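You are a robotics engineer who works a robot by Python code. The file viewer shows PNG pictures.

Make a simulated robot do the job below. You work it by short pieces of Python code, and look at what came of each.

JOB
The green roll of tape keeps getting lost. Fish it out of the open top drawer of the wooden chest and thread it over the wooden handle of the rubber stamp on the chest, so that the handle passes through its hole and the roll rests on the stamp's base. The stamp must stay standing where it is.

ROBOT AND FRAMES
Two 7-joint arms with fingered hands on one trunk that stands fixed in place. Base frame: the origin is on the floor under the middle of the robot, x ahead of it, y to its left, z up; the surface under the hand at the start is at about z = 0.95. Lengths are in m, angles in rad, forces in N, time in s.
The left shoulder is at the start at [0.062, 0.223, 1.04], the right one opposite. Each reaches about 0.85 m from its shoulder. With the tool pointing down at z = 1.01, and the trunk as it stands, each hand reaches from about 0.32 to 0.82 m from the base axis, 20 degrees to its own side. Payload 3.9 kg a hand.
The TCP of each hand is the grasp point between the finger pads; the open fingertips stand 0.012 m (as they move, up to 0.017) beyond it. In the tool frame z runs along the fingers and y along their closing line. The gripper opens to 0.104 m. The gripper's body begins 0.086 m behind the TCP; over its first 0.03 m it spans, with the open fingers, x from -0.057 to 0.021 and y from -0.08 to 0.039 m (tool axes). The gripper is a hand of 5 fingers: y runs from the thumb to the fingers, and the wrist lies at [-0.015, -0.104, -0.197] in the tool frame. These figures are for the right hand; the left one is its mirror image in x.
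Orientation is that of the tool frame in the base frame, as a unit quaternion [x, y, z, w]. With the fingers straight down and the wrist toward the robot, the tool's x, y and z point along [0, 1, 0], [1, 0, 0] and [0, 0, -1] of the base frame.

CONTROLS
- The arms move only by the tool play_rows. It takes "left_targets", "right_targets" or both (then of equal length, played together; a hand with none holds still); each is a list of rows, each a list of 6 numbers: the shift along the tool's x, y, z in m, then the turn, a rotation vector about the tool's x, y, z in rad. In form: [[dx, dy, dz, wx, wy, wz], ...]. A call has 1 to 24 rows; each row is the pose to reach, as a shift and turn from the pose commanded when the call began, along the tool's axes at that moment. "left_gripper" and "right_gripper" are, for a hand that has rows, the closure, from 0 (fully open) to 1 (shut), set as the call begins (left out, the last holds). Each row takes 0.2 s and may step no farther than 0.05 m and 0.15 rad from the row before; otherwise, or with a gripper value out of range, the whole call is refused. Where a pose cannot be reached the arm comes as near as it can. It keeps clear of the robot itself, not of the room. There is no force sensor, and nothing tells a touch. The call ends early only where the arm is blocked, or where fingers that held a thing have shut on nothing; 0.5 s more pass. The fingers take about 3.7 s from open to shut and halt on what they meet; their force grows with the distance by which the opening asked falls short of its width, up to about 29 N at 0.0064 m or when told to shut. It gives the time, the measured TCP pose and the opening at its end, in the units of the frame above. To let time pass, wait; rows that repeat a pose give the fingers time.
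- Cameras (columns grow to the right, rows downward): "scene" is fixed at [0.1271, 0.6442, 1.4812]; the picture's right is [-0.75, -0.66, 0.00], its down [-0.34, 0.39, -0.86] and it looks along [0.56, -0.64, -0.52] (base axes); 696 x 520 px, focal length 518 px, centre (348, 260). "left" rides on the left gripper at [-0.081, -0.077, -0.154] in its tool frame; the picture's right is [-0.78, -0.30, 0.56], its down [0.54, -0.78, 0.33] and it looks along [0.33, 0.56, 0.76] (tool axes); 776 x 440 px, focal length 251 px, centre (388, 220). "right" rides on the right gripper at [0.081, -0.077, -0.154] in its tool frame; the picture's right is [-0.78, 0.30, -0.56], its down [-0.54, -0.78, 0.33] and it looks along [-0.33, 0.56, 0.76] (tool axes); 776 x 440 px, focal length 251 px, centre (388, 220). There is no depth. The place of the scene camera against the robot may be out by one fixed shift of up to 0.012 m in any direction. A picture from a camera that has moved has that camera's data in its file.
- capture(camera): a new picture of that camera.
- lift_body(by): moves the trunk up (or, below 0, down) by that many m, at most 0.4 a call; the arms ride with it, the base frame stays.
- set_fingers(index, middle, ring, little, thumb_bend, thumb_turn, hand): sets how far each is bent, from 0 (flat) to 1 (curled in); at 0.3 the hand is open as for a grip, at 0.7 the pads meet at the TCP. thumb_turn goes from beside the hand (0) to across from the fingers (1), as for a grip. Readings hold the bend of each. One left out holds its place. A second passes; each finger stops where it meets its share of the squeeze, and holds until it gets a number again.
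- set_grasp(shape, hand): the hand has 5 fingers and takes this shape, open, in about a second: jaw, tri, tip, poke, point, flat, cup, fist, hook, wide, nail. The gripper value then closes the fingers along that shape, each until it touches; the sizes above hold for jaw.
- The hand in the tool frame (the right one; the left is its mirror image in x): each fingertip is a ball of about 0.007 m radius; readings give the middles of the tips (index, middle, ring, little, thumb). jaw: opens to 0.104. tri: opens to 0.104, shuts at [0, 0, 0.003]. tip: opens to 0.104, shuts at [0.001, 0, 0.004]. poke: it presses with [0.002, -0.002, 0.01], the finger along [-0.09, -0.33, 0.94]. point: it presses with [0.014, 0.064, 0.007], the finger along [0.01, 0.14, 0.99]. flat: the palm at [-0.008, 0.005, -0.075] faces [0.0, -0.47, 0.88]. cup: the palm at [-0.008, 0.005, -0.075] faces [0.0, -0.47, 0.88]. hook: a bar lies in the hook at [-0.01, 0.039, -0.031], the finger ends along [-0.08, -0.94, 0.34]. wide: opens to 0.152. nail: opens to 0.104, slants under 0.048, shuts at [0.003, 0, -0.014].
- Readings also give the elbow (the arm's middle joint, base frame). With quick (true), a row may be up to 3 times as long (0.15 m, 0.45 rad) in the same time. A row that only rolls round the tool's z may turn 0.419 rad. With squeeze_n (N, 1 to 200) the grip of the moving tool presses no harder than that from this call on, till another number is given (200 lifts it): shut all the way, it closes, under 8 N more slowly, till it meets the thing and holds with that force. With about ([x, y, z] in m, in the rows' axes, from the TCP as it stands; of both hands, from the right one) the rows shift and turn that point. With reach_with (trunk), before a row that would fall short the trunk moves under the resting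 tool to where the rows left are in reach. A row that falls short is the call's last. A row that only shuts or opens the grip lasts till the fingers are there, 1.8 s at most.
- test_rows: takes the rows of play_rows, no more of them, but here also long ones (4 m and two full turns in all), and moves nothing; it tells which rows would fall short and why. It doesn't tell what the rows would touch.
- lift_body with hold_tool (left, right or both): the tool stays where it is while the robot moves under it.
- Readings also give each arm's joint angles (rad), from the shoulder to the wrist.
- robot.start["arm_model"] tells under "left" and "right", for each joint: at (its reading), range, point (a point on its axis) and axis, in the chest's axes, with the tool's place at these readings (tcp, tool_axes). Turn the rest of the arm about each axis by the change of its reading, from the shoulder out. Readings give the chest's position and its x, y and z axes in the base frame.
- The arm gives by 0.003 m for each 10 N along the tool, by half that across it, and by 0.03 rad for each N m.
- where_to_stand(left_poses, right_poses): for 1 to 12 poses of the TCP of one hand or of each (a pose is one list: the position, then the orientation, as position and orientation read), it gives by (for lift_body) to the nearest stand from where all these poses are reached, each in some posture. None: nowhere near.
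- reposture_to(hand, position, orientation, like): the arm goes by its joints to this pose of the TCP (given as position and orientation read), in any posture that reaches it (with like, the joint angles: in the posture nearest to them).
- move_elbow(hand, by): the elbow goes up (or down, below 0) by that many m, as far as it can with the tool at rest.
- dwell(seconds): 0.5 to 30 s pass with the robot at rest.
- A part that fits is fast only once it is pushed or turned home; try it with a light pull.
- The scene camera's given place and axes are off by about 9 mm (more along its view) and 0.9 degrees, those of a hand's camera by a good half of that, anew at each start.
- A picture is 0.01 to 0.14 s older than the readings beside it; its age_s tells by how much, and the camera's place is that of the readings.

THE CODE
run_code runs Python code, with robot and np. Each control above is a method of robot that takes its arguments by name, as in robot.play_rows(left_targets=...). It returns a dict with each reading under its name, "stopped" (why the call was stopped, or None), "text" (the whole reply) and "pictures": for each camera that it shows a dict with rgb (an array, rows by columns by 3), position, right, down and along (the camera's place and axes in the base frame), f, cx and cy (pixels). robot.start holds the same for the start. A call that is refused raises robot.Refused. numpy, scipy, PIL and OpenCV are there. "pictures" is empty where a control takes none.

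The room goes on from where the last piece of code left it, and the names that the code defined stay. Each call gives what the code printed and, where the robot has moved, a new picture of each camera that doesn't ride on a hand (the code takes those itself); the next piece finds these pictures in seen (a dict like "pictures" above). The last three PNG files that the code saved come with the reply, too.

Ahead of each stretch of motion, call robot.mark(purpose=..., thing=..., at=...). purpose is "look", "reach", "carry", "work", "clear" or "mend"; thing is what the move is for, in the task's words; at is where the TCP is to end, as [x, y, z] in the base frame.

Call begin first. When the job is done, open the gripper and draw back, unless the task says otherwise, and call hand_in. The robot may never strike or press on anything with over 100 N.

Request:
begin()

```text
The code runs in /workdir/runs/start0.
clock: 0.0
left_position: [0.3869, 0.3244, 1.2346]
left_orientation: [0.707, 0.707, -0.001, 0.001]
left_opening: 0.1039
left_shape: jaw
left_bend: [0.3, 0.3, 0.3, 0.3, 0.3, 0.97]
left_fingertips: [[-0.0058, 0.058, 0.0028], [0.0112, 0.0587, 0.0041], [0.0284, 0.0604, 0.0005], [0.0431, 0.0574, -0.0185], [0.0001, -0.0586, 0.0035]]
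left_joint angles: [0.239, 2.278, 0.726, 1.616, 2.14, -1.55, 0.485]
left_elbow: [0.0621, 0.4593, 1.2614]
right_position: [0.4895, -0.1041, 1.3029]
right_orientation: [0.707, 0.707, 0.0, -0.001]
right_opening: 0.1037
right_shape: jaw
right_bend: [0.3, 0.3, 0.3, 0.3, 0.3, 0.97]
right_fingertips: [[0.0063, 0.0581, 0.0033], [-0.0113, 0.0593, 0.0036], [-0.0282, 0.0592, -0.0005], [-0.0425, 0.0578, -0.0188], [0.0001, -0.059, 0.002]]
right_joint angles: [2.59, 0.288, -1.307, 1.005, -1.581, 1.937, -2.402]
right_elbow: [0.2745, -0.295, 1.2834]
trunk travel left (down, up): [-0.166, 0.226]
chest position: [0.0235, -0.0002, 1.0468]
chest axes: [[0.9834, -0.0002, -0.1815], [0.0, 1.0, -0.0011], [0.1815, 0.0011, 0.9834]]
at 0 s; pictures: scene
```

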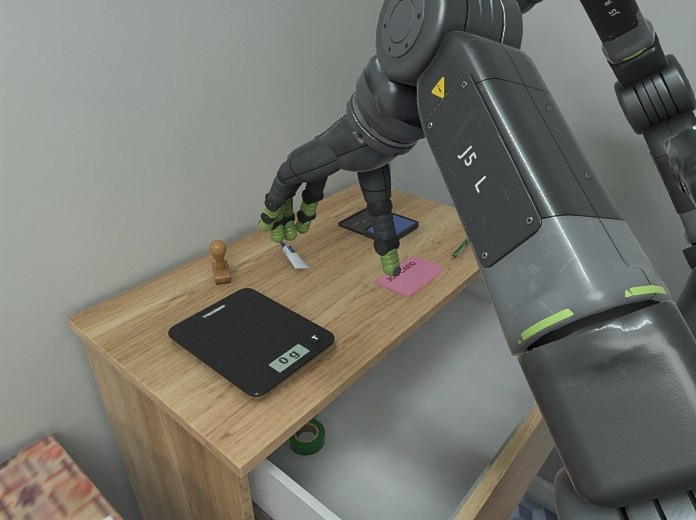

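```python
from PIL import Image
import json
print(robot.start.keys())
print(robot.start['arm_model'])
P={}
for c in ['scene','left','right']:
    r=robot.capture(camera=c)
    p=r['pictures'][c]; P[c]=p
    print(c,{k:v for k,v in p.items() if k!='rgb'})
    im=Image.fromarray(p['rgb']); im.resize((im.width*2,im.height*2),Image.LANCZOS).save(f'{c}0.png')
print(r['text'])
```

```text
dict_keys(['stopped', 'text', 'clock', 'left_position', 'left_orientation', 'left_opening', 'left_shape', 'left_bend', 'left_fingertips', 'left_joint angles', 'left_elbow', 'right_position', 'right_orientation', 'right_opening', 'right_shape', 'right_bend', 'right_fingertips', 'right_joint angles', 'right_elbow', 'trunk travel left (down, up)', 'chest position', 'chest axes', 'pictures', 'arm_model'])
{'left': {'at': [0.23824, 2.278, 0.72553, 1.61565, 2.14047, -1.55003, 0.48485], 'range': [[-1.15192, 2.96706], [-0.40143, 2.56563], [-2.56563, 2.56563], [0.03491, 2.51327], [-2.86234, 2.86234], [-2.00713, 2.00713], [-3.00197, 3.00197]], 'point': [[0.0389, 0.1524, 0.0006], [0.0389, 0.2219, 0.0007], [0.0237, 0.2965, 0.0628], [0.0005, 0.4621, 0.2211], [0.0574, 0.4318, 0.2961], [0.1836, 0.3361, 0.4272], [0.2241, 0.3362, 0.3901]], 'axis': [[0.0002, -1.0, -0.0011], [0.9715, -0.0001, 0.2369], [0.1541, -0.7595, -0.6321], [0.7793, 0.4867, -0.3948], [-0.6138, 0.4653, -0.6378], [-0.3137, -0.8851, -0.3439], [-0.7371, -0.0013, 0.6758]], 'slides': [False, False, False, False, False, False, False], 'tcp': [0.3222, 0.3214, 0.2523], 'tool_axes': [[-0.0014, 1.0, 0.0004], [0.9833, 0.0013, 0.182], [0.182, 0.0007, -0.9833]]}, 'right': {'at': [2.58937, 0.2878, -1.3069, 1.00566, -1.58179, 1.93662, -2.40122], 'range': [[-1.15192, 2.96706], [-0.40143, 2.56563], [-2.56563, 2.56563], [0.03491, 2.51327], [-2.86234, 2.86234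], [-2.00713, 2.00713], [-3.00197, 3.00197]], 'point': [[0.0389, -0.1547, 0.0003], [0.0389, -0.2242, 0.0002], [0.0883, -0.2522, 0.0805], [0.2019, -0.2989, 0.2751], [0.2309, -0.2528, 0.3576], [0.2725, -0.1235, 0.5119], [0.313, -0.1234, 0.4747]], 'axis': [[0.0002, -1.0, -0.0011], [0.8518, 0.0007, -0.5238], [0.5024, -0.2846, 0.8165], [-0.8611, -0.2507, 0.4424], [0.2025, 0.6289, 0.7506], [-0.4569, 0.7386, -0.4956], [0.7364, 0.0016, -0.6765]], 'slides': [False, False, False, False, False, False, False], 'tcp': [0.4109, -0.1081, 0.3369], 'tool_axes': [[-0.0007, 1.0, 0.0016], [0.9835, 0.0004, 0.181], [0.181, 0.0017, -0.9835]]}}
scene {'position': array([0.1271, 0.6442, 1.4812]), 'right': array([-0.7539, -0.657 ,  0.    ]), 'down': array([-0.3402,  0.3904, -0.8555]), 'along': array([ 0.562 , -0.6449, -0.5178]), 'f': 518.4, 'cx': 348.0, 'cy': 260.0, 'age_s': 0.126}
left {'position': array([0.31  , 0.2416, 1.3893]), 'right': array([-0.2958, -0.778 , -0.5545]), 'down': array([-0.7772,  0.5335, -0.3339]), 'along': array([ 0.5555,  0.3322, -0.7623]), 'f': 251.1, 'cx': 388.0, 'cy': 220.0, 'age_s': 0.108}
right {'position': array([ 0.4124, -0.0222,  1.4575]), 'right': array([ 0.2976, -0.7762,  0.5559]), 'down': array([-0.7779, -0.5346, -0.3301]), 'along': array([ 0.5534, -0.3342, -0.763 ]), 'f': 251.1, 'cx': 388.0, 'cy': 220.0, 'age_s': 0.127}
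taken
at 0 s; pictures: scene0.png, left0.png, right0.png
```

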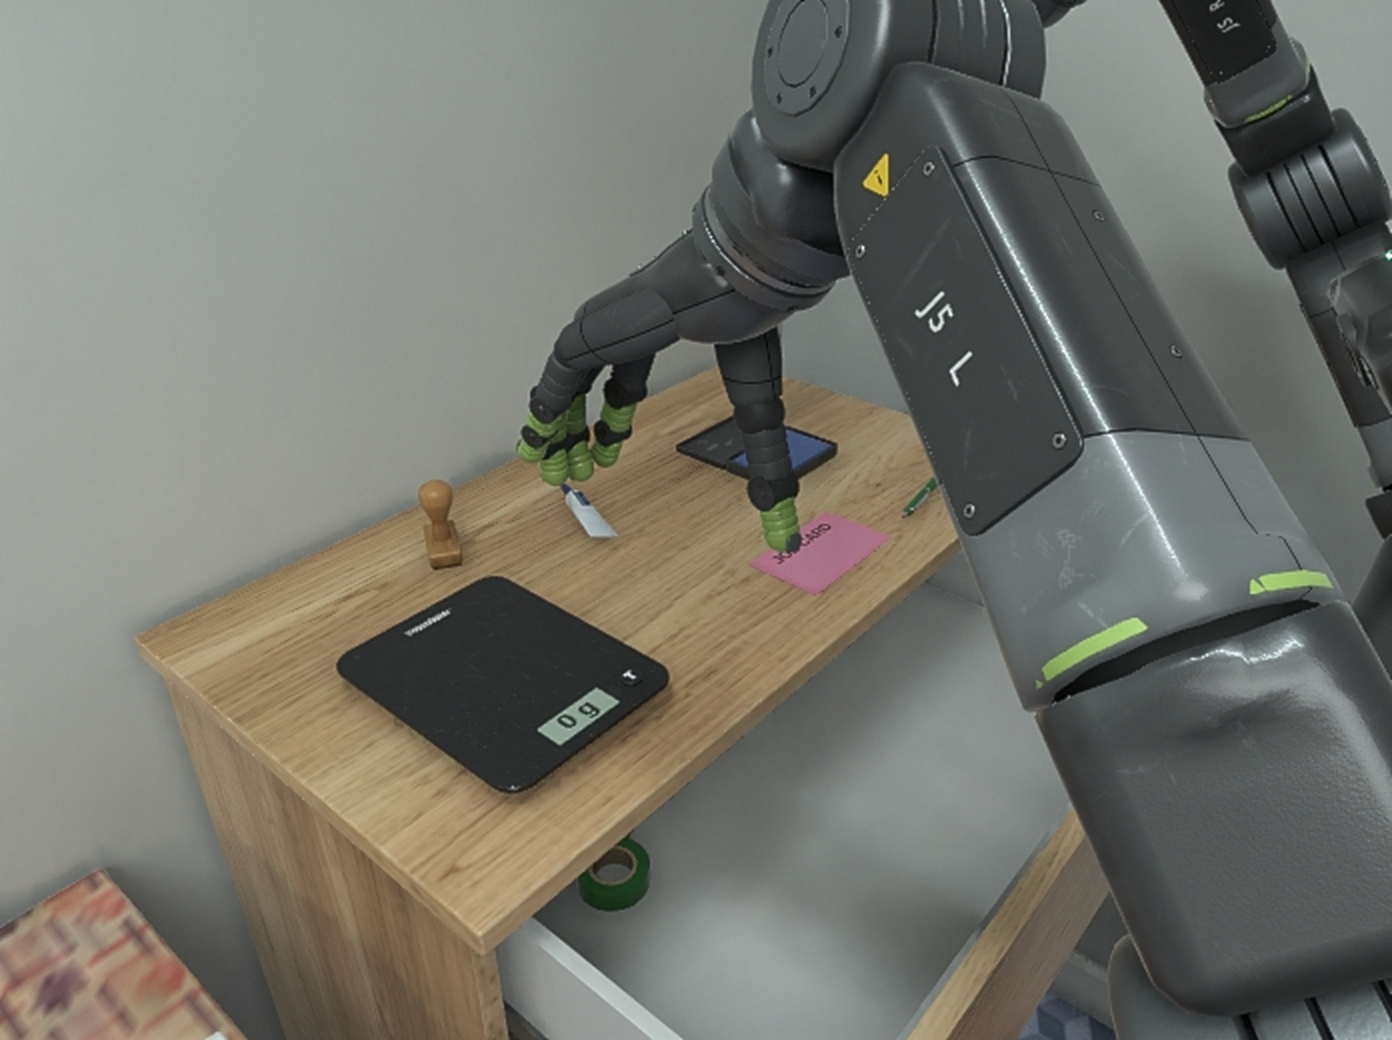

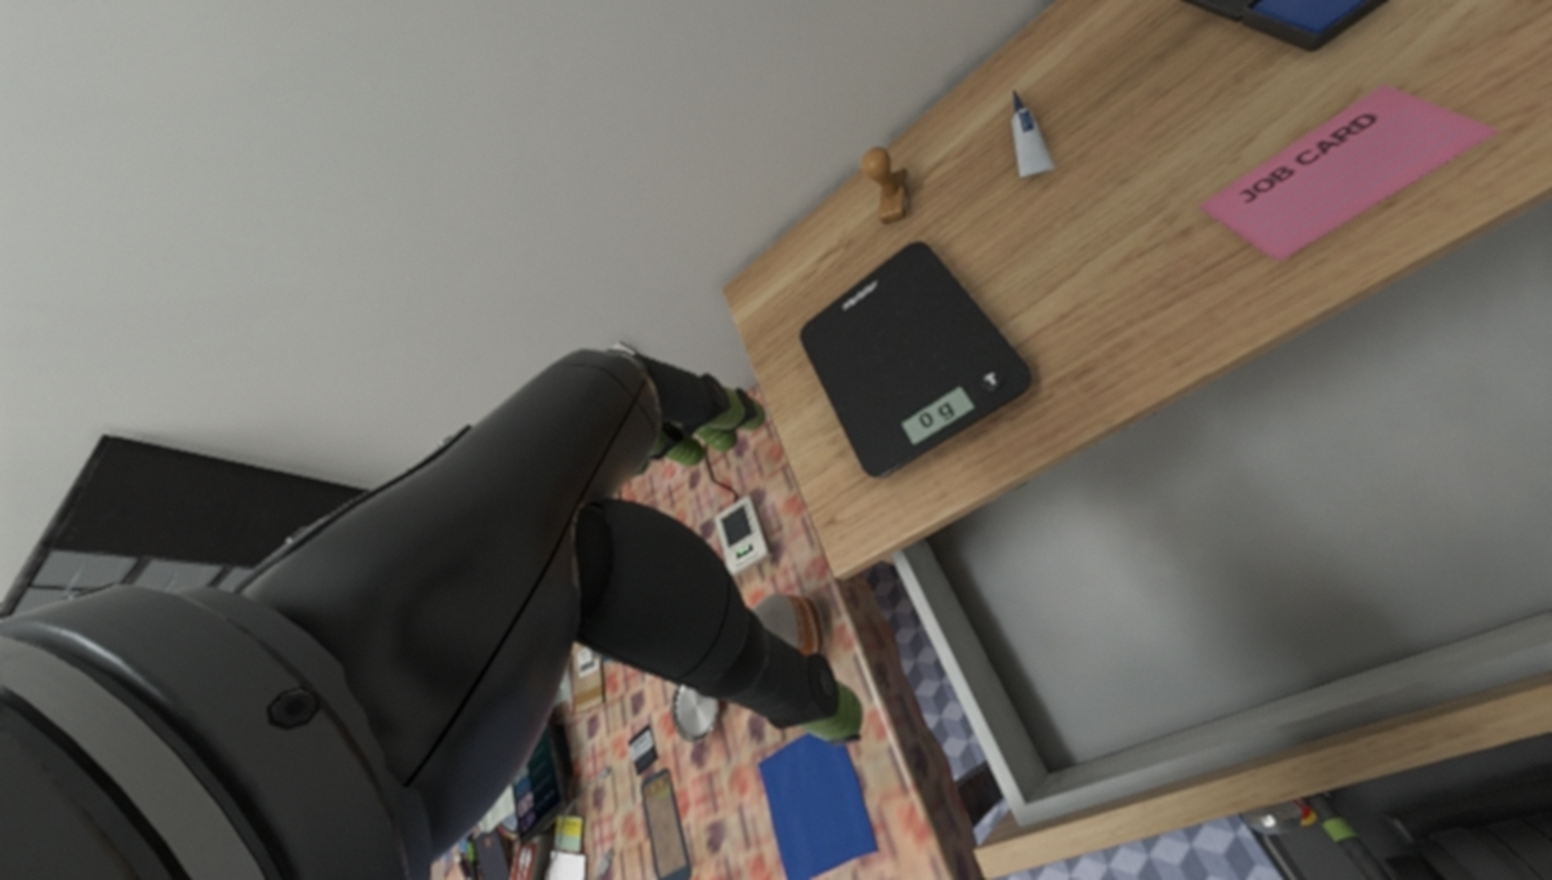

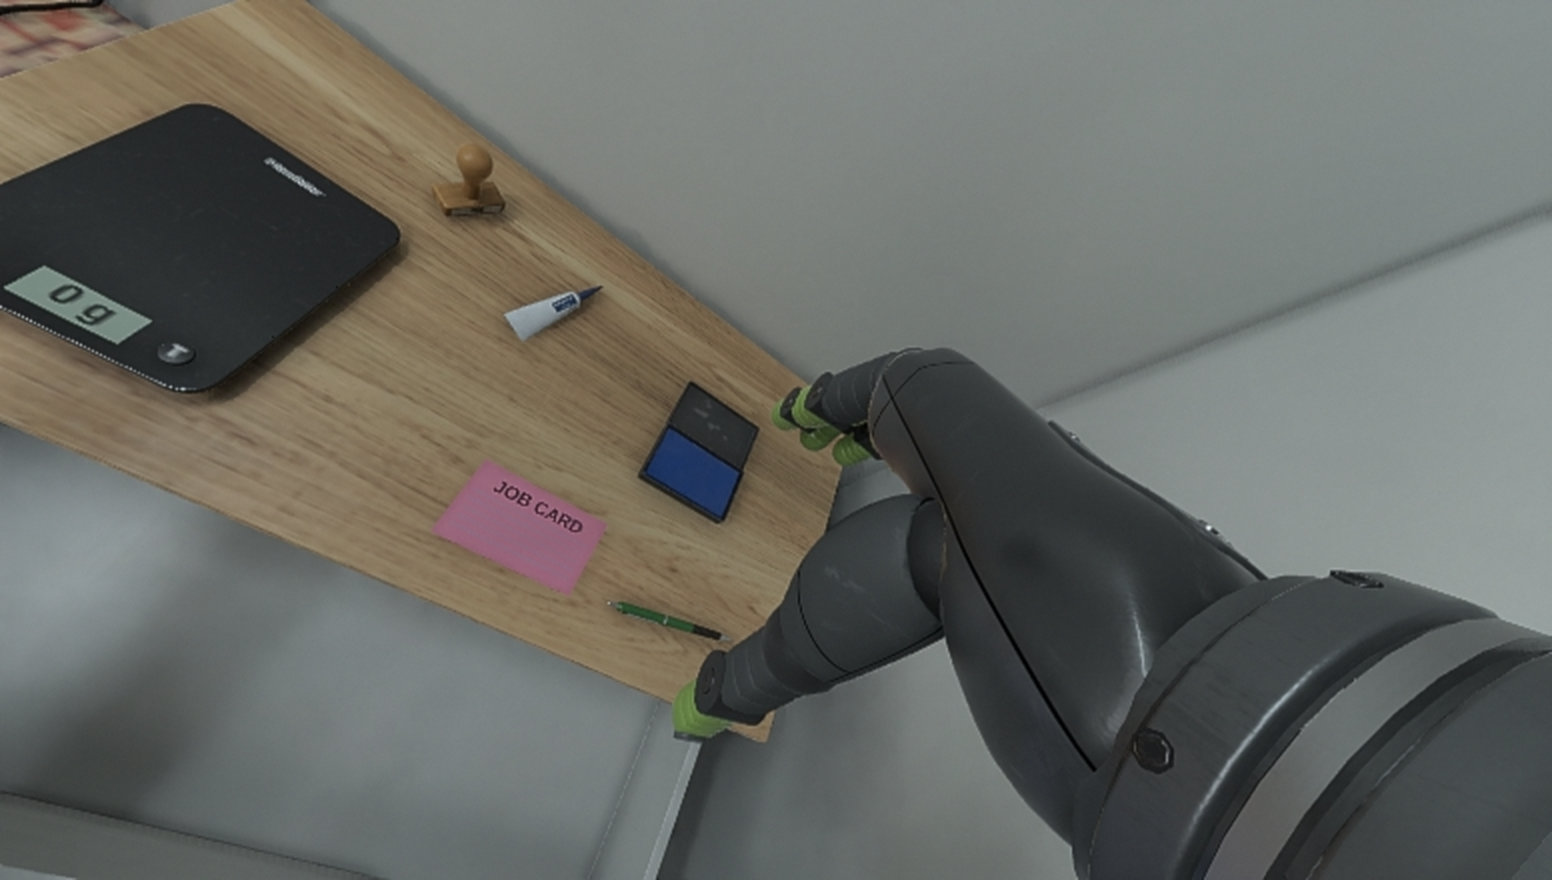

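```python
def ray(p,u,v):
    d=np.array(p['along'])+np.array(p['right'])*(u-p['cx'])/p['f']+np.array(p['down'])*(v-p['cy'])/p['f']
    return np.array(p['position']),d/np.linalg.norm(d)
def hit(p,u,v,z):
    o,d=ray(p,u,v); return o+d*(z-o[2])/d[2]
def tri(*obs):
    A=np.zeros((3,3));b=np.zeros(3);R=[]
    for p,u,v in obs:
        o,d=ray(p,u,v);M=np.eye(3)-np.outer(d,d);A+=M;b+=M@o;R.append((o,M))
    x=np.linalg.solve(A,b)
    return x.round(4),[round(float(np.linalg.norm(M@(x-o))),4) for o,M in R]
def proj(p,x):
    d=np.array(x)-p['position'];z=d@p['along']
    return np.array([p['cx']+p['f']*(d@p['right'])/z,p['cy']+p['f']*(d@p['down'])/z]).T
def crop(p,box,s,name):
    im=Image.fromarray(p['rgb']).crop(box); im=im.resize((im.width*s,im.height*s),Image.BICUBIC); im.save(name); return im
S,L,R_=P['scene'],P['left'],P['right']
print('knob',tri((S,218,247.5),(L,438,81),(R_,237,80)))
print('front left corner',tri((S,241,469),(L,419,288)))
print('back left corner',tri((S,68,319),(L,362,145)))
print('card1',tri((S,375,282),(L,601,104),(R_,243,230)))
print('card2',tri((S,408,297),(L,639,129.5),(R_,216.5,265.5)))
print('card3',tri((S,444.5,269),(L,749,65),(R_,285,297)))
print('card4',tri((S,415,256),(L,693,43),(R_,303.5,262)))
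print('T',tri((S,315,338),(L,495.5,190),(R_,88,176)))
crop(S,(240,390,380,520),8,'a.png')
crop(S,(188,228,258,298),14,'b.png')
crop(R_,(200,60,270,120),14,'c.png')
```

```text
knob (array([0.815 , 0.1867, 1.0172]), [0.0143, 0.0095, 0.0098])
front left corner (array([0.4675, 0.4274, 0.9549]), [0.0122, 0.0122])
back left corner (array([0.9249, 0.4315, 0.9443]), [0.0079, 0.0079])
card1 (array([0.5799, 0.0221, 0.9647]), [0.02, 0.0108, 0.0099])
card2 (array([0.5081, 0.022 , 0.967 ]), [0.0198, 0.0093, 0.0108])
card3 (array([ 0.5088, -0.0988,  0.9678]), [0.0216, 0.0112, 0.0106])
card4 (array([ 0.5791, -0.0992,  0.9672]), [0.0186, 0.0101, 0.009])
T (array([0.5387, 0.2202, 0.9816]), [0.0182, 0.0089, 0.0102])
at 0 s; pictures: a.png, b.png, c.png
```

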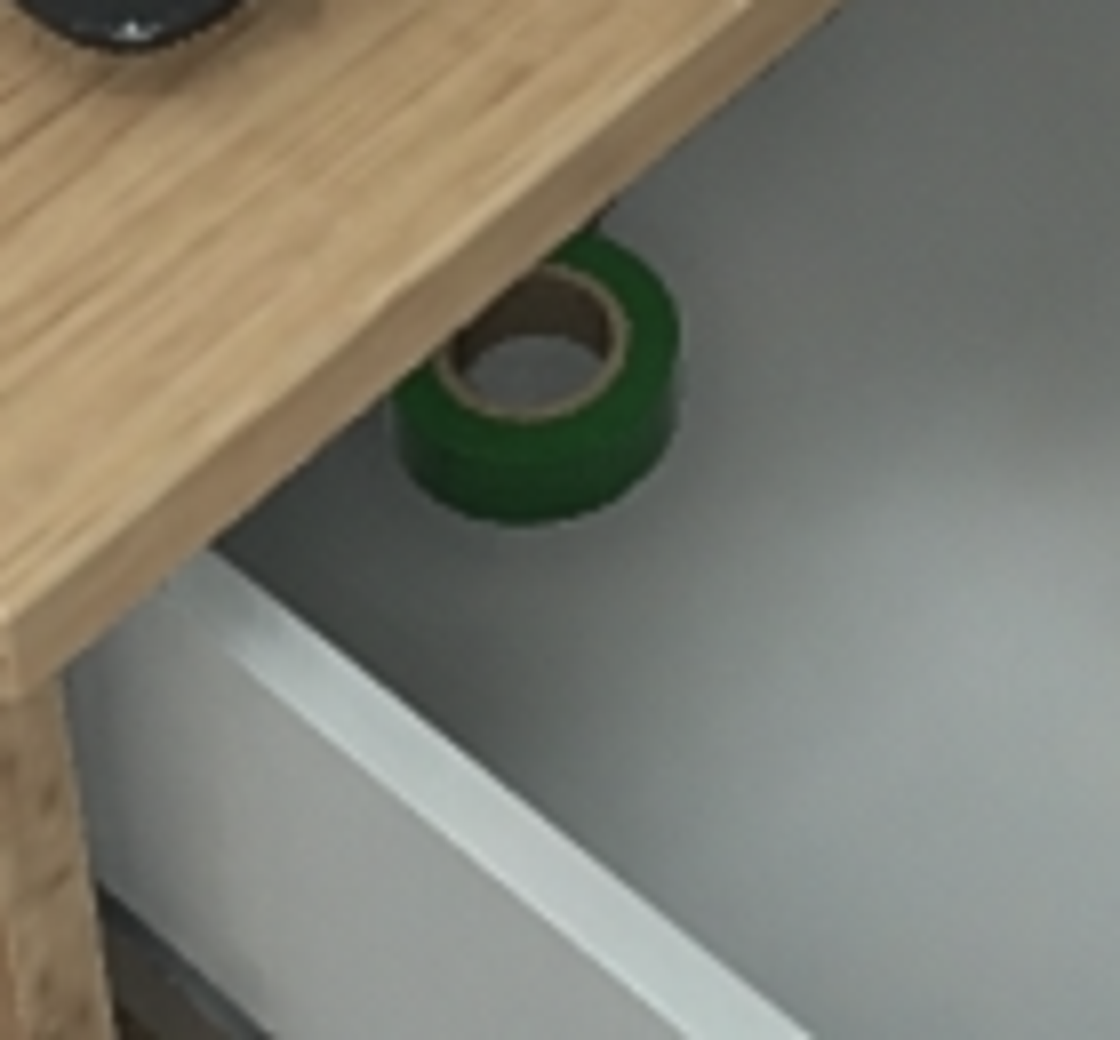

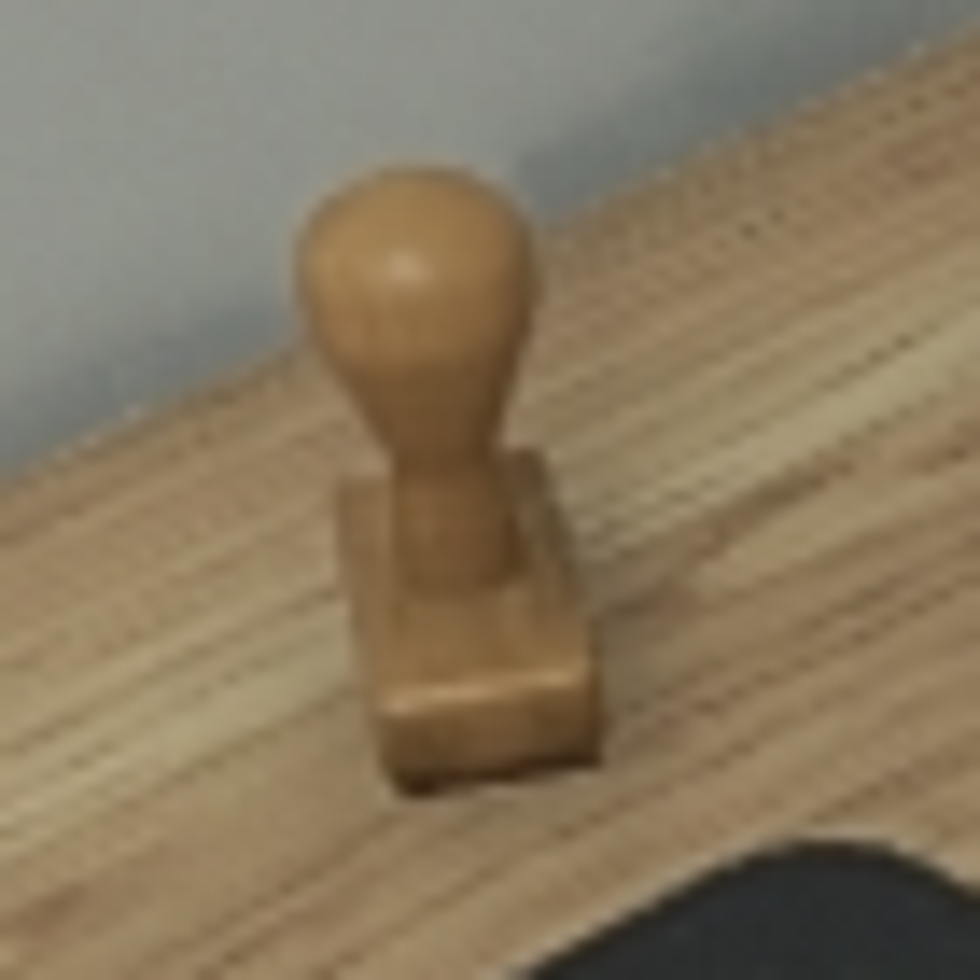

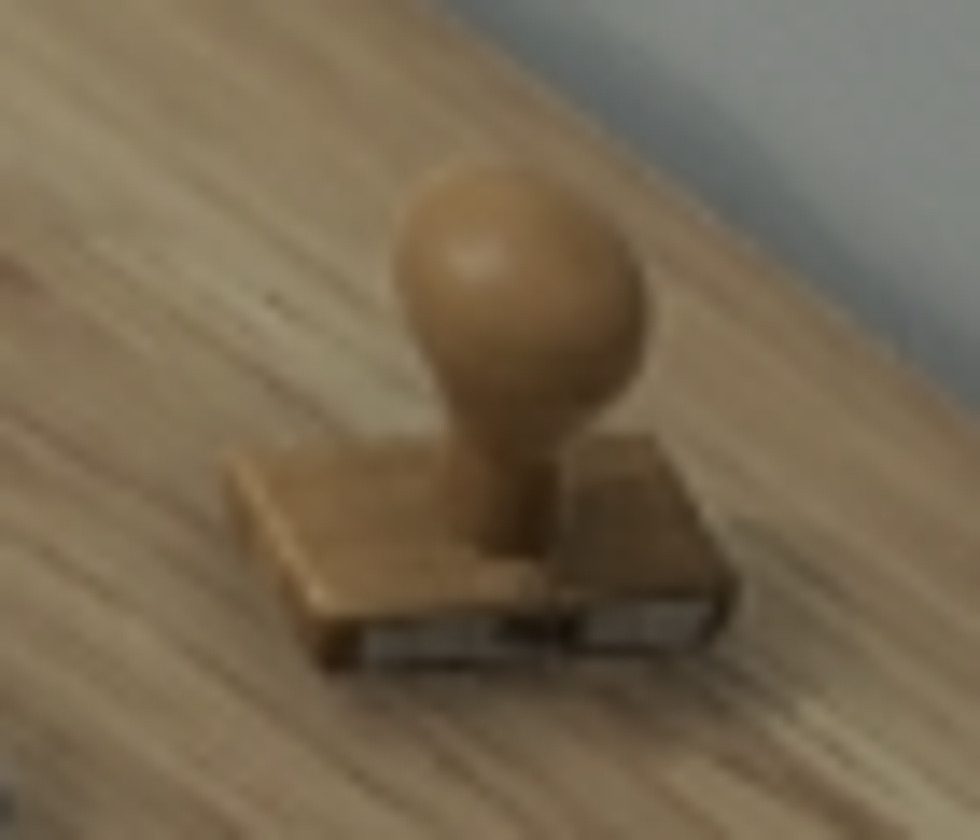

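```python
from PIL import ImageDraw
def tiles(items,name,h=12,s=12,cols=5):
    W=2*h*s
    rows=(len(items)+cols-1)//cols
    out=Image.new('RGB',(cols*(W+4),rows*(W+4)),'white')
    for i,(lab,p,u,v) in enumerate(items):
        im=Image.fromarray(p['rgb']).transform((W,W),Image.AFFINE,(1/s,0,u-h,0,1/s,v-h),Image.BICUBIC)
        d=ImageDraw.Draw(im)
        c=W/2
        d.line([(c-14,c),(c-4,c)],fill='red');d.line([(c+4,c),(c+14,c)],fill='red');d.line([(c,c-14),(c,c-4)],fill='red');d.line([(c,c+4),(c,c+14)],fill='red')
        d.text((3,3),f'{lab} {u:.1f},{v:.1f}',fill='yellow')
        out.paste(im,((i%cols)*(W+4),(i//cols)*(W+4)))
    out.save(name)
F={'knob':{'S':(217.8,247.8),'L':(438,81),'R':(237.2,80.6)},
'FL':{'S':(241,469),'L':(419,288)},
'BL':{'S':(68,319),'L':(362,145)},
'c1':{'S':(375,282),'L':(601,104),'R':(243,230)},
'c2':{'S':(408,297),'L':(639,129.5),'R':(216.5,265.5)},
'c3':{'S':(444.5,269),'L':(749,65),'R':(285,297)},
'c4':{'S':(415,256),'L':(693,43),'R':(303.5,262)},
'T':{'S':(315,338),'L':(495.5,190),'R':(88,176)},
'd1':{'S':(269,364),'L':(451,211.5),'R':(22,133)},
'd2':{'S':(279,373),'L':(457,222.5),'R':(2,144)},
'd3':{'S':(310,352),'L':(487.5,203),'R':(58.5,172)},
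'd4':{'S':(299,344),'L':(480,193.5),'R':(76,160.5)},
'g1':{'S':(294.5,268.5),'L':(510,88.5),'R':(251.5,157.5)},
'g2':{'S':(308,267.5),'L':(527,84),'R':(261,170)},
'gt':{'L':(507.5,45.5),'R':(301.5,143)},
}
C={'S':S,'L':L,'R':R_}
for c in C:
    tiles([(k,C[c],*F[k][c]) for k in F if c in F[k]],f't{c}.png')
```

```text
at 0 s; pictures: tS.png, tL.png, tR.png
```

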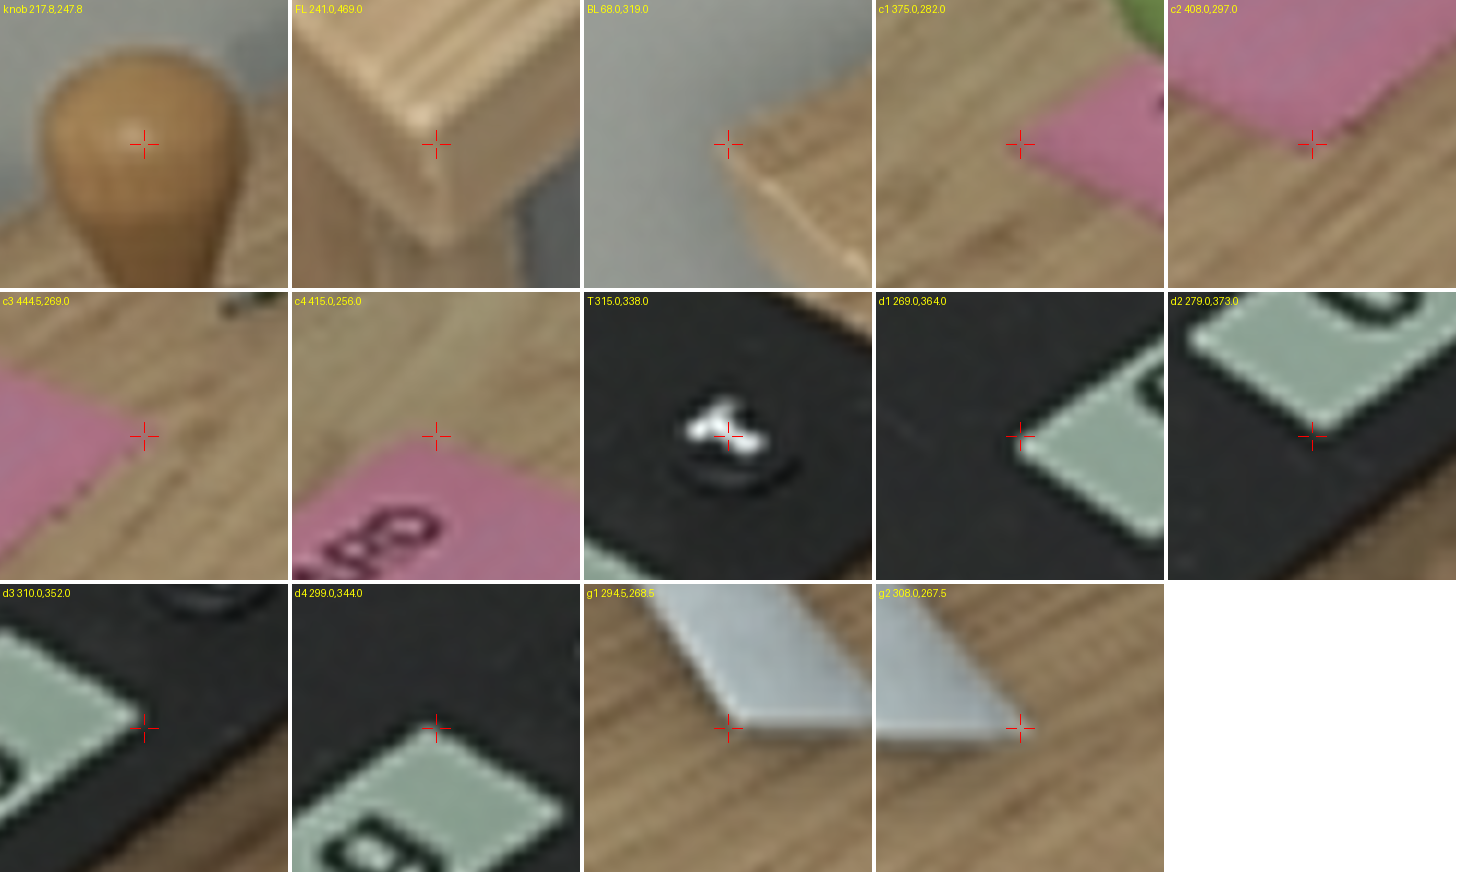

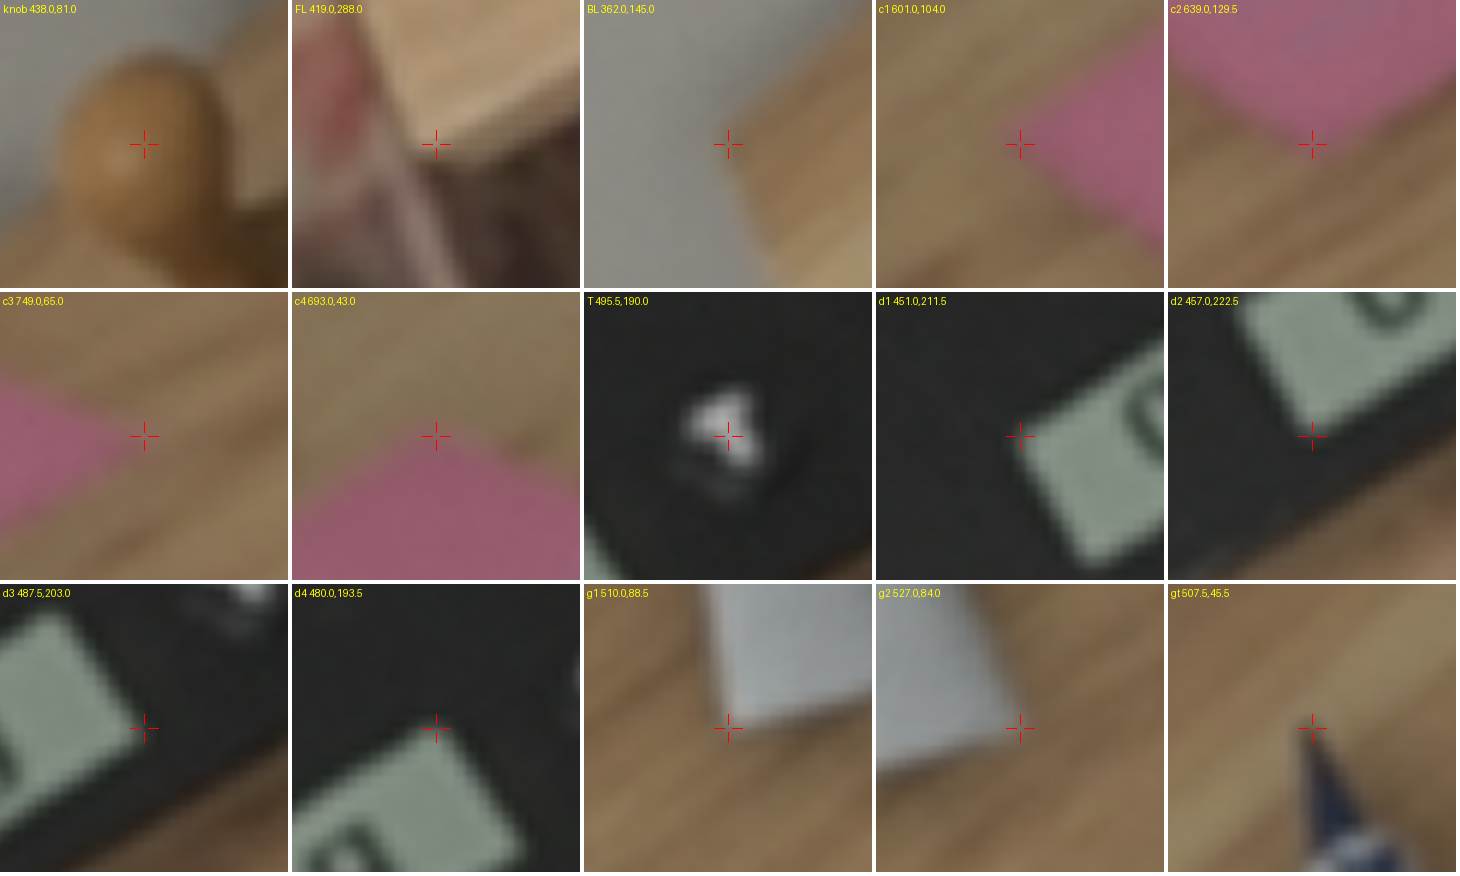

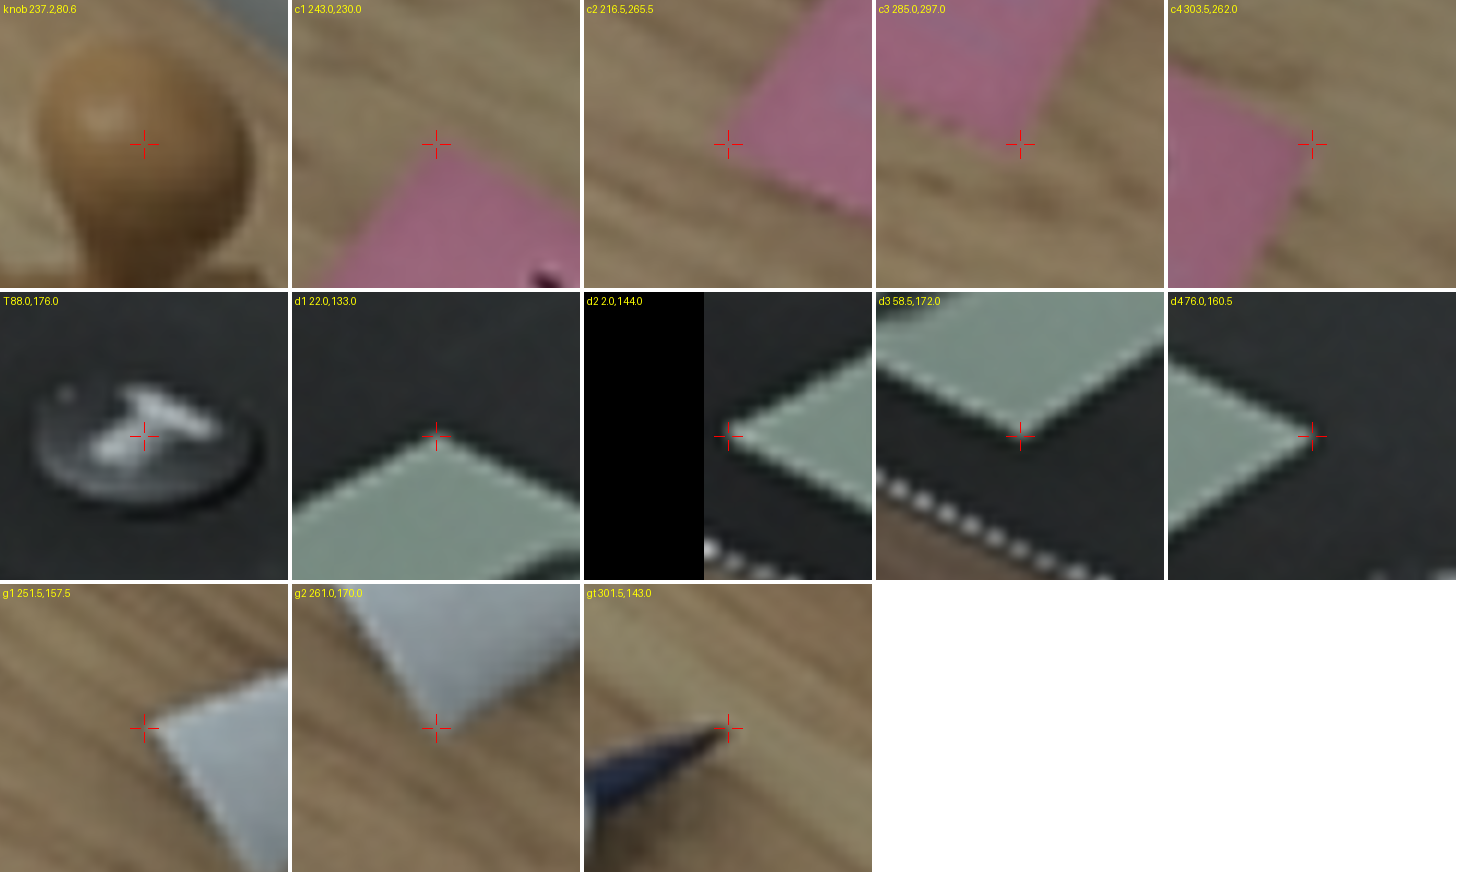

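```python
from scipy.spatial.transform import Rotation as Rot
st=robot.start
def pose(r,h='left'): return np.array(r[h+'_position']),Rot.from_quat(r[h+'_orientation']).as_matrix()
def tipsW(r,h='left'):
    p,R=pose(r,h); return p+np.array(r[h+'_fingertips'])@R.T
def overlay(p,pts,box,s,name,rad=0.007,cols=None):
    im=Image.fromarray(p['rgb']).crop(box); im=im.resize((im.width*s,im.height*s),Image.BICUBIC); d=ImageDraw.Draw(im)
    for i,x in enumerate(pts):
        u,v=proj(p,x); z=(x-p['position'])@p['along']; r=max(rad*p['f']/z*s,1)
        U,V=(u-box[0])*s,(v-box[1])*s
        d.ellipse([U-r,V-r,U+r,V+r],outline='red' if cols is None else cols[i])
        if rad>0.002: d.text((U,V),str(i),fill='yellow')
    im.save(name)
overlay(S,tipsW(st),(245,180,420,290),8,'a.png')
overlay(L,tipsW(st),(300,170,460,390),5,'b.png')
overlay(R_,tipsW(st,'right'),(316,170,476,390),5,'c.png')
for c,h in((S,'left'),(L,'left'),(R_,'right')): print(proj(c,tipsW(st,h)))
```

```text
[[322.3012069  238.08598118]
 [309.86456587 245.36745331]
 [295.78233056 248.25716804]
 [285.35809094 237.43337166]
 [415.42236383 283.90989127]]
[[373.79373063 207.26620395]
 [360.24398834 217.56028727]
 [343.51945499 224.83910197]
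 [317.20832022 229.49807889]
 [416.267641   351.37673418]]
[[400.62682651 205.64955132]
 [415.52716124 215.55590918]
 [432.00615155 224.08576001]
 [457.81803728 227.34379508]
 [358.96052632 350.24321963]]
at 0 s; pictures: a.png, b.png, c.png
```

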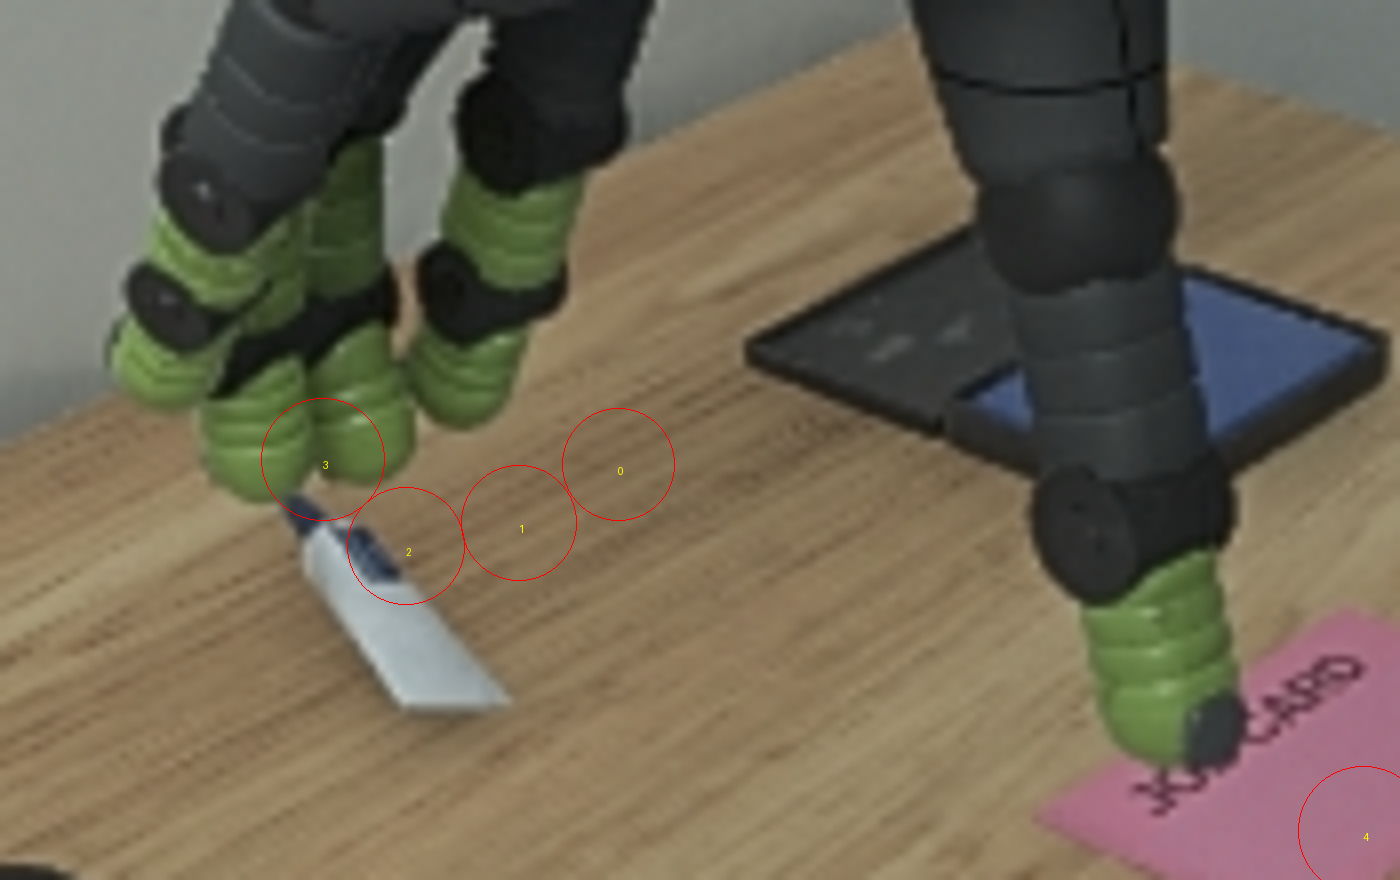

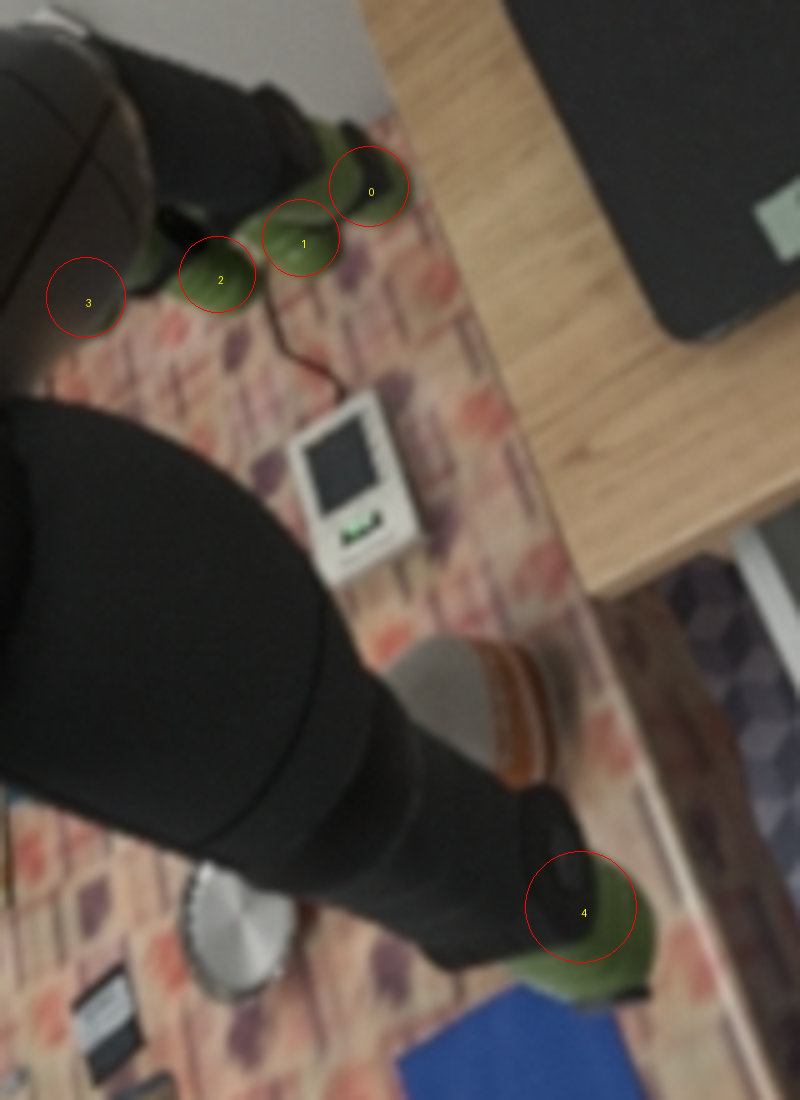

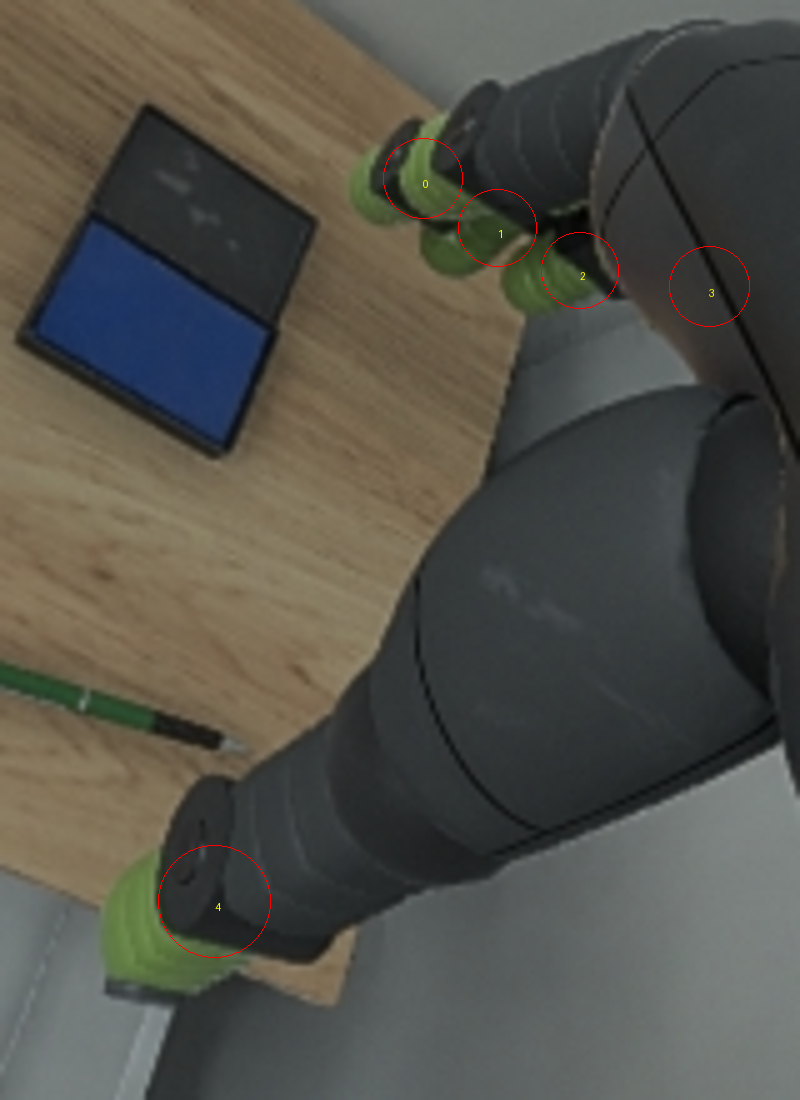

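```python
from scipy.optimize import least_squares
views={'S':dict(cam='scene',p=S),'L':dict(cam='left',p=L),'R':dict(cam='right',p=R_)}
F['FL']={'S':(240.5,468.5),'L':(417.3,287.7)}
F['BL']={'S':(67.3,319),'L':(361.2,144.5)}
F['c1']={'S':(374.5,282),'L':(600,103.5),'R':(243,229.7)}
F['c2']={'S':(408,297.3),'L':(639.3,130.3),'R':(215.8,265.5)}
F['c4']['S']=(413.8,255.6);F['c4']['L']=(693,42.3);F['c4']['R']=(303.8,261.3)
F['c3']['R']=(284.7,297.5)
F['d1']={'S':(268.3,364.4),'L':(450.3,211.5),'R':(22,132.7)}
F['d2']={'S':(279.8,373),'L':(456.5,223),'R':(1.5,143.7)}
F['d3']={'S':(310.2,351.2),'L':(487.3,203.3),'R':(58.6,172.3)}
F['d4']={'S':(298.6,343.3),'L':(480.3,192.8),'R':(76.3,160.5)}
F['T']={'S':(314.7,337.2),'L':(495.6,189.2),'R':(88,174.8)}
known=[] # (view, X, uv, sigma)
tl=tipsW(st);tr=tipsW(st,'right')
for i,uv in enumerate([(303.1,227.2),(290.2,234),(277,235.9),(265.6,224.4)]): known.append(('S',tl[i],uv,1.5))
known.append(('S',tl[4],(390,268),3))
for i,uv in enumerate([(374,207.6),(360,218),(343.6,225.2)]): known.append(('L',tl[i],uv,1.5))
for i,uv in enumerate([(393.6,207.4),(407.4,218),(423.6,225.8)]): known.append(('R',tr[i],uv,1.5))
known.append(('L',tl[4],(417,355),3));known.append(('R',tr[4],(350,354),3))
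plane={'c1':0,'c2':0,'c3':0,'c4':0,'FL':-0.0005,'BL':-0.0005}
cams=['scene','left','right']
def corr(p,e):
    M=np.array([p['right'],p['down'],p['along']]).T
    U,_,Vt=np.linalg.svd(M);M=U@Vt
    M2=M@Rot.from_rotvec(e[3:6]).as_matrix()
    q=dict(p);q['position']=np.array(p['position'])+M@e[:3];q['right'],q['down'],q['along']=M2.T
    q['f']=p['f']*(1+e[6])
    return q
def bundle(verbose=True):
    names=[k for k in F if len(F[k])>1]
    X0=[tri(*[(views[v]['p'],*F[k][v]) for v in F[k]])[0] for k in names]
    def res(x):
        E={c:x[7*i:7*i+7] for i,c in enumerate(cams)};h=x[21];X=dict(zip(names,x[22:].reshape(-1,3)))
        V={v:corr(views[v]['p'],E[views[v]['cam']]) for v in views}
        r=[]
        for k in names:
            for v in F[k]: r+=list((proj(V[v],X[k])-F[k][v])/0.6)
        for v,Xk,uv,s in known: r+=list((proj(V[v],Xk)-uv)/s)
        for k in plane:
            if k in X: r.append((X[k][2]-h-plane[k])/0.001)
        r+=[(X['d%d'%i][2]-X['d1'][2])/0.0005 for i in (2,3,4)]
        r+=list(E['scene']/[.010,.010,.013,.012,.012,.012,.003])
        for c in cams[1:]: r+=list(E[c]/[.004,.004,.005,.007,.007,.007,.003])
        r.append((h-0.95)/0.006)
        return np.array(r)
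    s=least_squares(res,np.r_[np.zeros(21),0.95,np.ravel(X0)],loss='soft_l1',f_scale=2,x_scale=0.01)
    x=s.x;E={c:x[7*i:7*i+7] for i,c in enumerate(cams)};X=dict(zip(names,x[22:].reshape(-1,3)))
    V={v:corr(views[v]['p'],E[views[v]['cam']]) for v in views}
    if verbose:
        print('cost',s.cost,'h',x[21])
        for c in cams: print(c,E[c].round(4))
        for k in names: print(k,X[k].round(4),{v:(proj(V[v],X[k])-F[k][v]).round(1).tolist() for v in F[k]})
        print([(v,(proj(V[v],Xk)-uv).round(1).tolist()) for v,Xk,uv,_ in known])
    return E,X,V,x[21]
E,X,V,H=bundle()
crop(L,(430,250,590,440),6,'a.png')
crop(R_,(270,320,400,440),8,'b.png')
crop(S,(400,260,580,520),4,'c.png')
```

```text
cost 15.528849258319816 h 0.9510532336762407
scene [ 0.015   0.0131 -0.0128  0.0013  0.0098  0.007  -0.0011]
left [ 0.0001 -0.0015  0.0038 -0.0063 -0.0019  0.0032  0.0004]
right [ 0.0055 -0.0019  0.001  -0.0012  0.0057 -0.0014  0.0008]
knob [0.8118 0.1809 1.0121] {'S': [-0.3, -0.3], 'L': [0.2, 0.1], 'R': [-0.1, 0.2]}
FL [0.4584 0.4283 0.9502] {'S': [-0.1, -0.3], 'L': [0.1, 0.5]}
BL [0.9013 0.4285 0.9506] {'S': [-0.1, -0.0], 'L': [0.1, 0.1]}
c1 [0.5801 0.0143 0.9513] {'S': [-0.1, 0.4], 'L': [0.0, -0.2], 'R': [0.0, 0.1]}
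c2 [0.5057 0.0142 0.9513] {'S': [-0.0, 0.3], 'L': [0.2, 0.0], 'R': [0.1, -0.3]}
c3 [ 0.5069 -0.1123  0.9507] {'S': [0.8, -0.5], 'L': [-0.0, 0.2], 'R': [-0.0, -0.5]}
c4 [ 0.5808 -0.1121  0.9512] {'S': [-0.7, -0.1], 'L': [-0.0, -0.0], 'R': [0.1, 0.9]}
T [0.5374 0.2163 0.9727] {'S': [0.2, 0.0], 'L': [-0.3, -0.1], 'R': [0.0, 0.1]}
d1 [0.5486 0.3008 0.9697] {'S': [-0.2, 0.5], 'L': [0.4, 0.1], 'R': [0.2, -0.1]}
d2 [0.5242 0.301  0.9695] {'S': [0.1, -0.1], 'L': [0.0, -1.0], 'R': [-0.3, 0.0]}
d3 [0.5238 0.2403 0.9696] {'S': [0.2, -0.4], 'L': [-0.2, 0.2], 'R': [-0.0, -0.0]}
d4 [0.5485 0.24   0.9698] {'S': [0.0, 0.1], 'L': [-0.2, 0.2], 'R': [0.2, 0.1]}
g1 [0.7164 0.0838 0.9593] {'S': [0.1, 0.0], 'L': [0.3, 0.2], 'R': [0.1, -0.4]}
g2 [0.7074 0.0566 0.9518] {'S': [0.3, 0.2], 'L': [-0.2, -0.2], 'R': [0.0, -0.1]}
gt [0.821  0.0274 0.96  ] {'L': [-0.2, -0.1], 'R': [-0.1, 0.2]}
[('S', [-0.1, -0.4]), ('S', [0.4, -0.2]), ('S', [-0.4, 0.5]), ('S', [0.1, 0.9]), ('S', [1.6, 0.9]), ('L', [-0.1, -0.4]), ('L', [0.2, -0.3]), ('L', [-0.4, -0.1]), ('R', [-0.6, 0.1]), ('R', [0.7, -0.6]), ('R', [1.1, 0.1]), ('L', [0.7, -0.1]), ('R', [-1.8, -0.1])]
at 0 s; pictures: a.png, b.png, c.png
```

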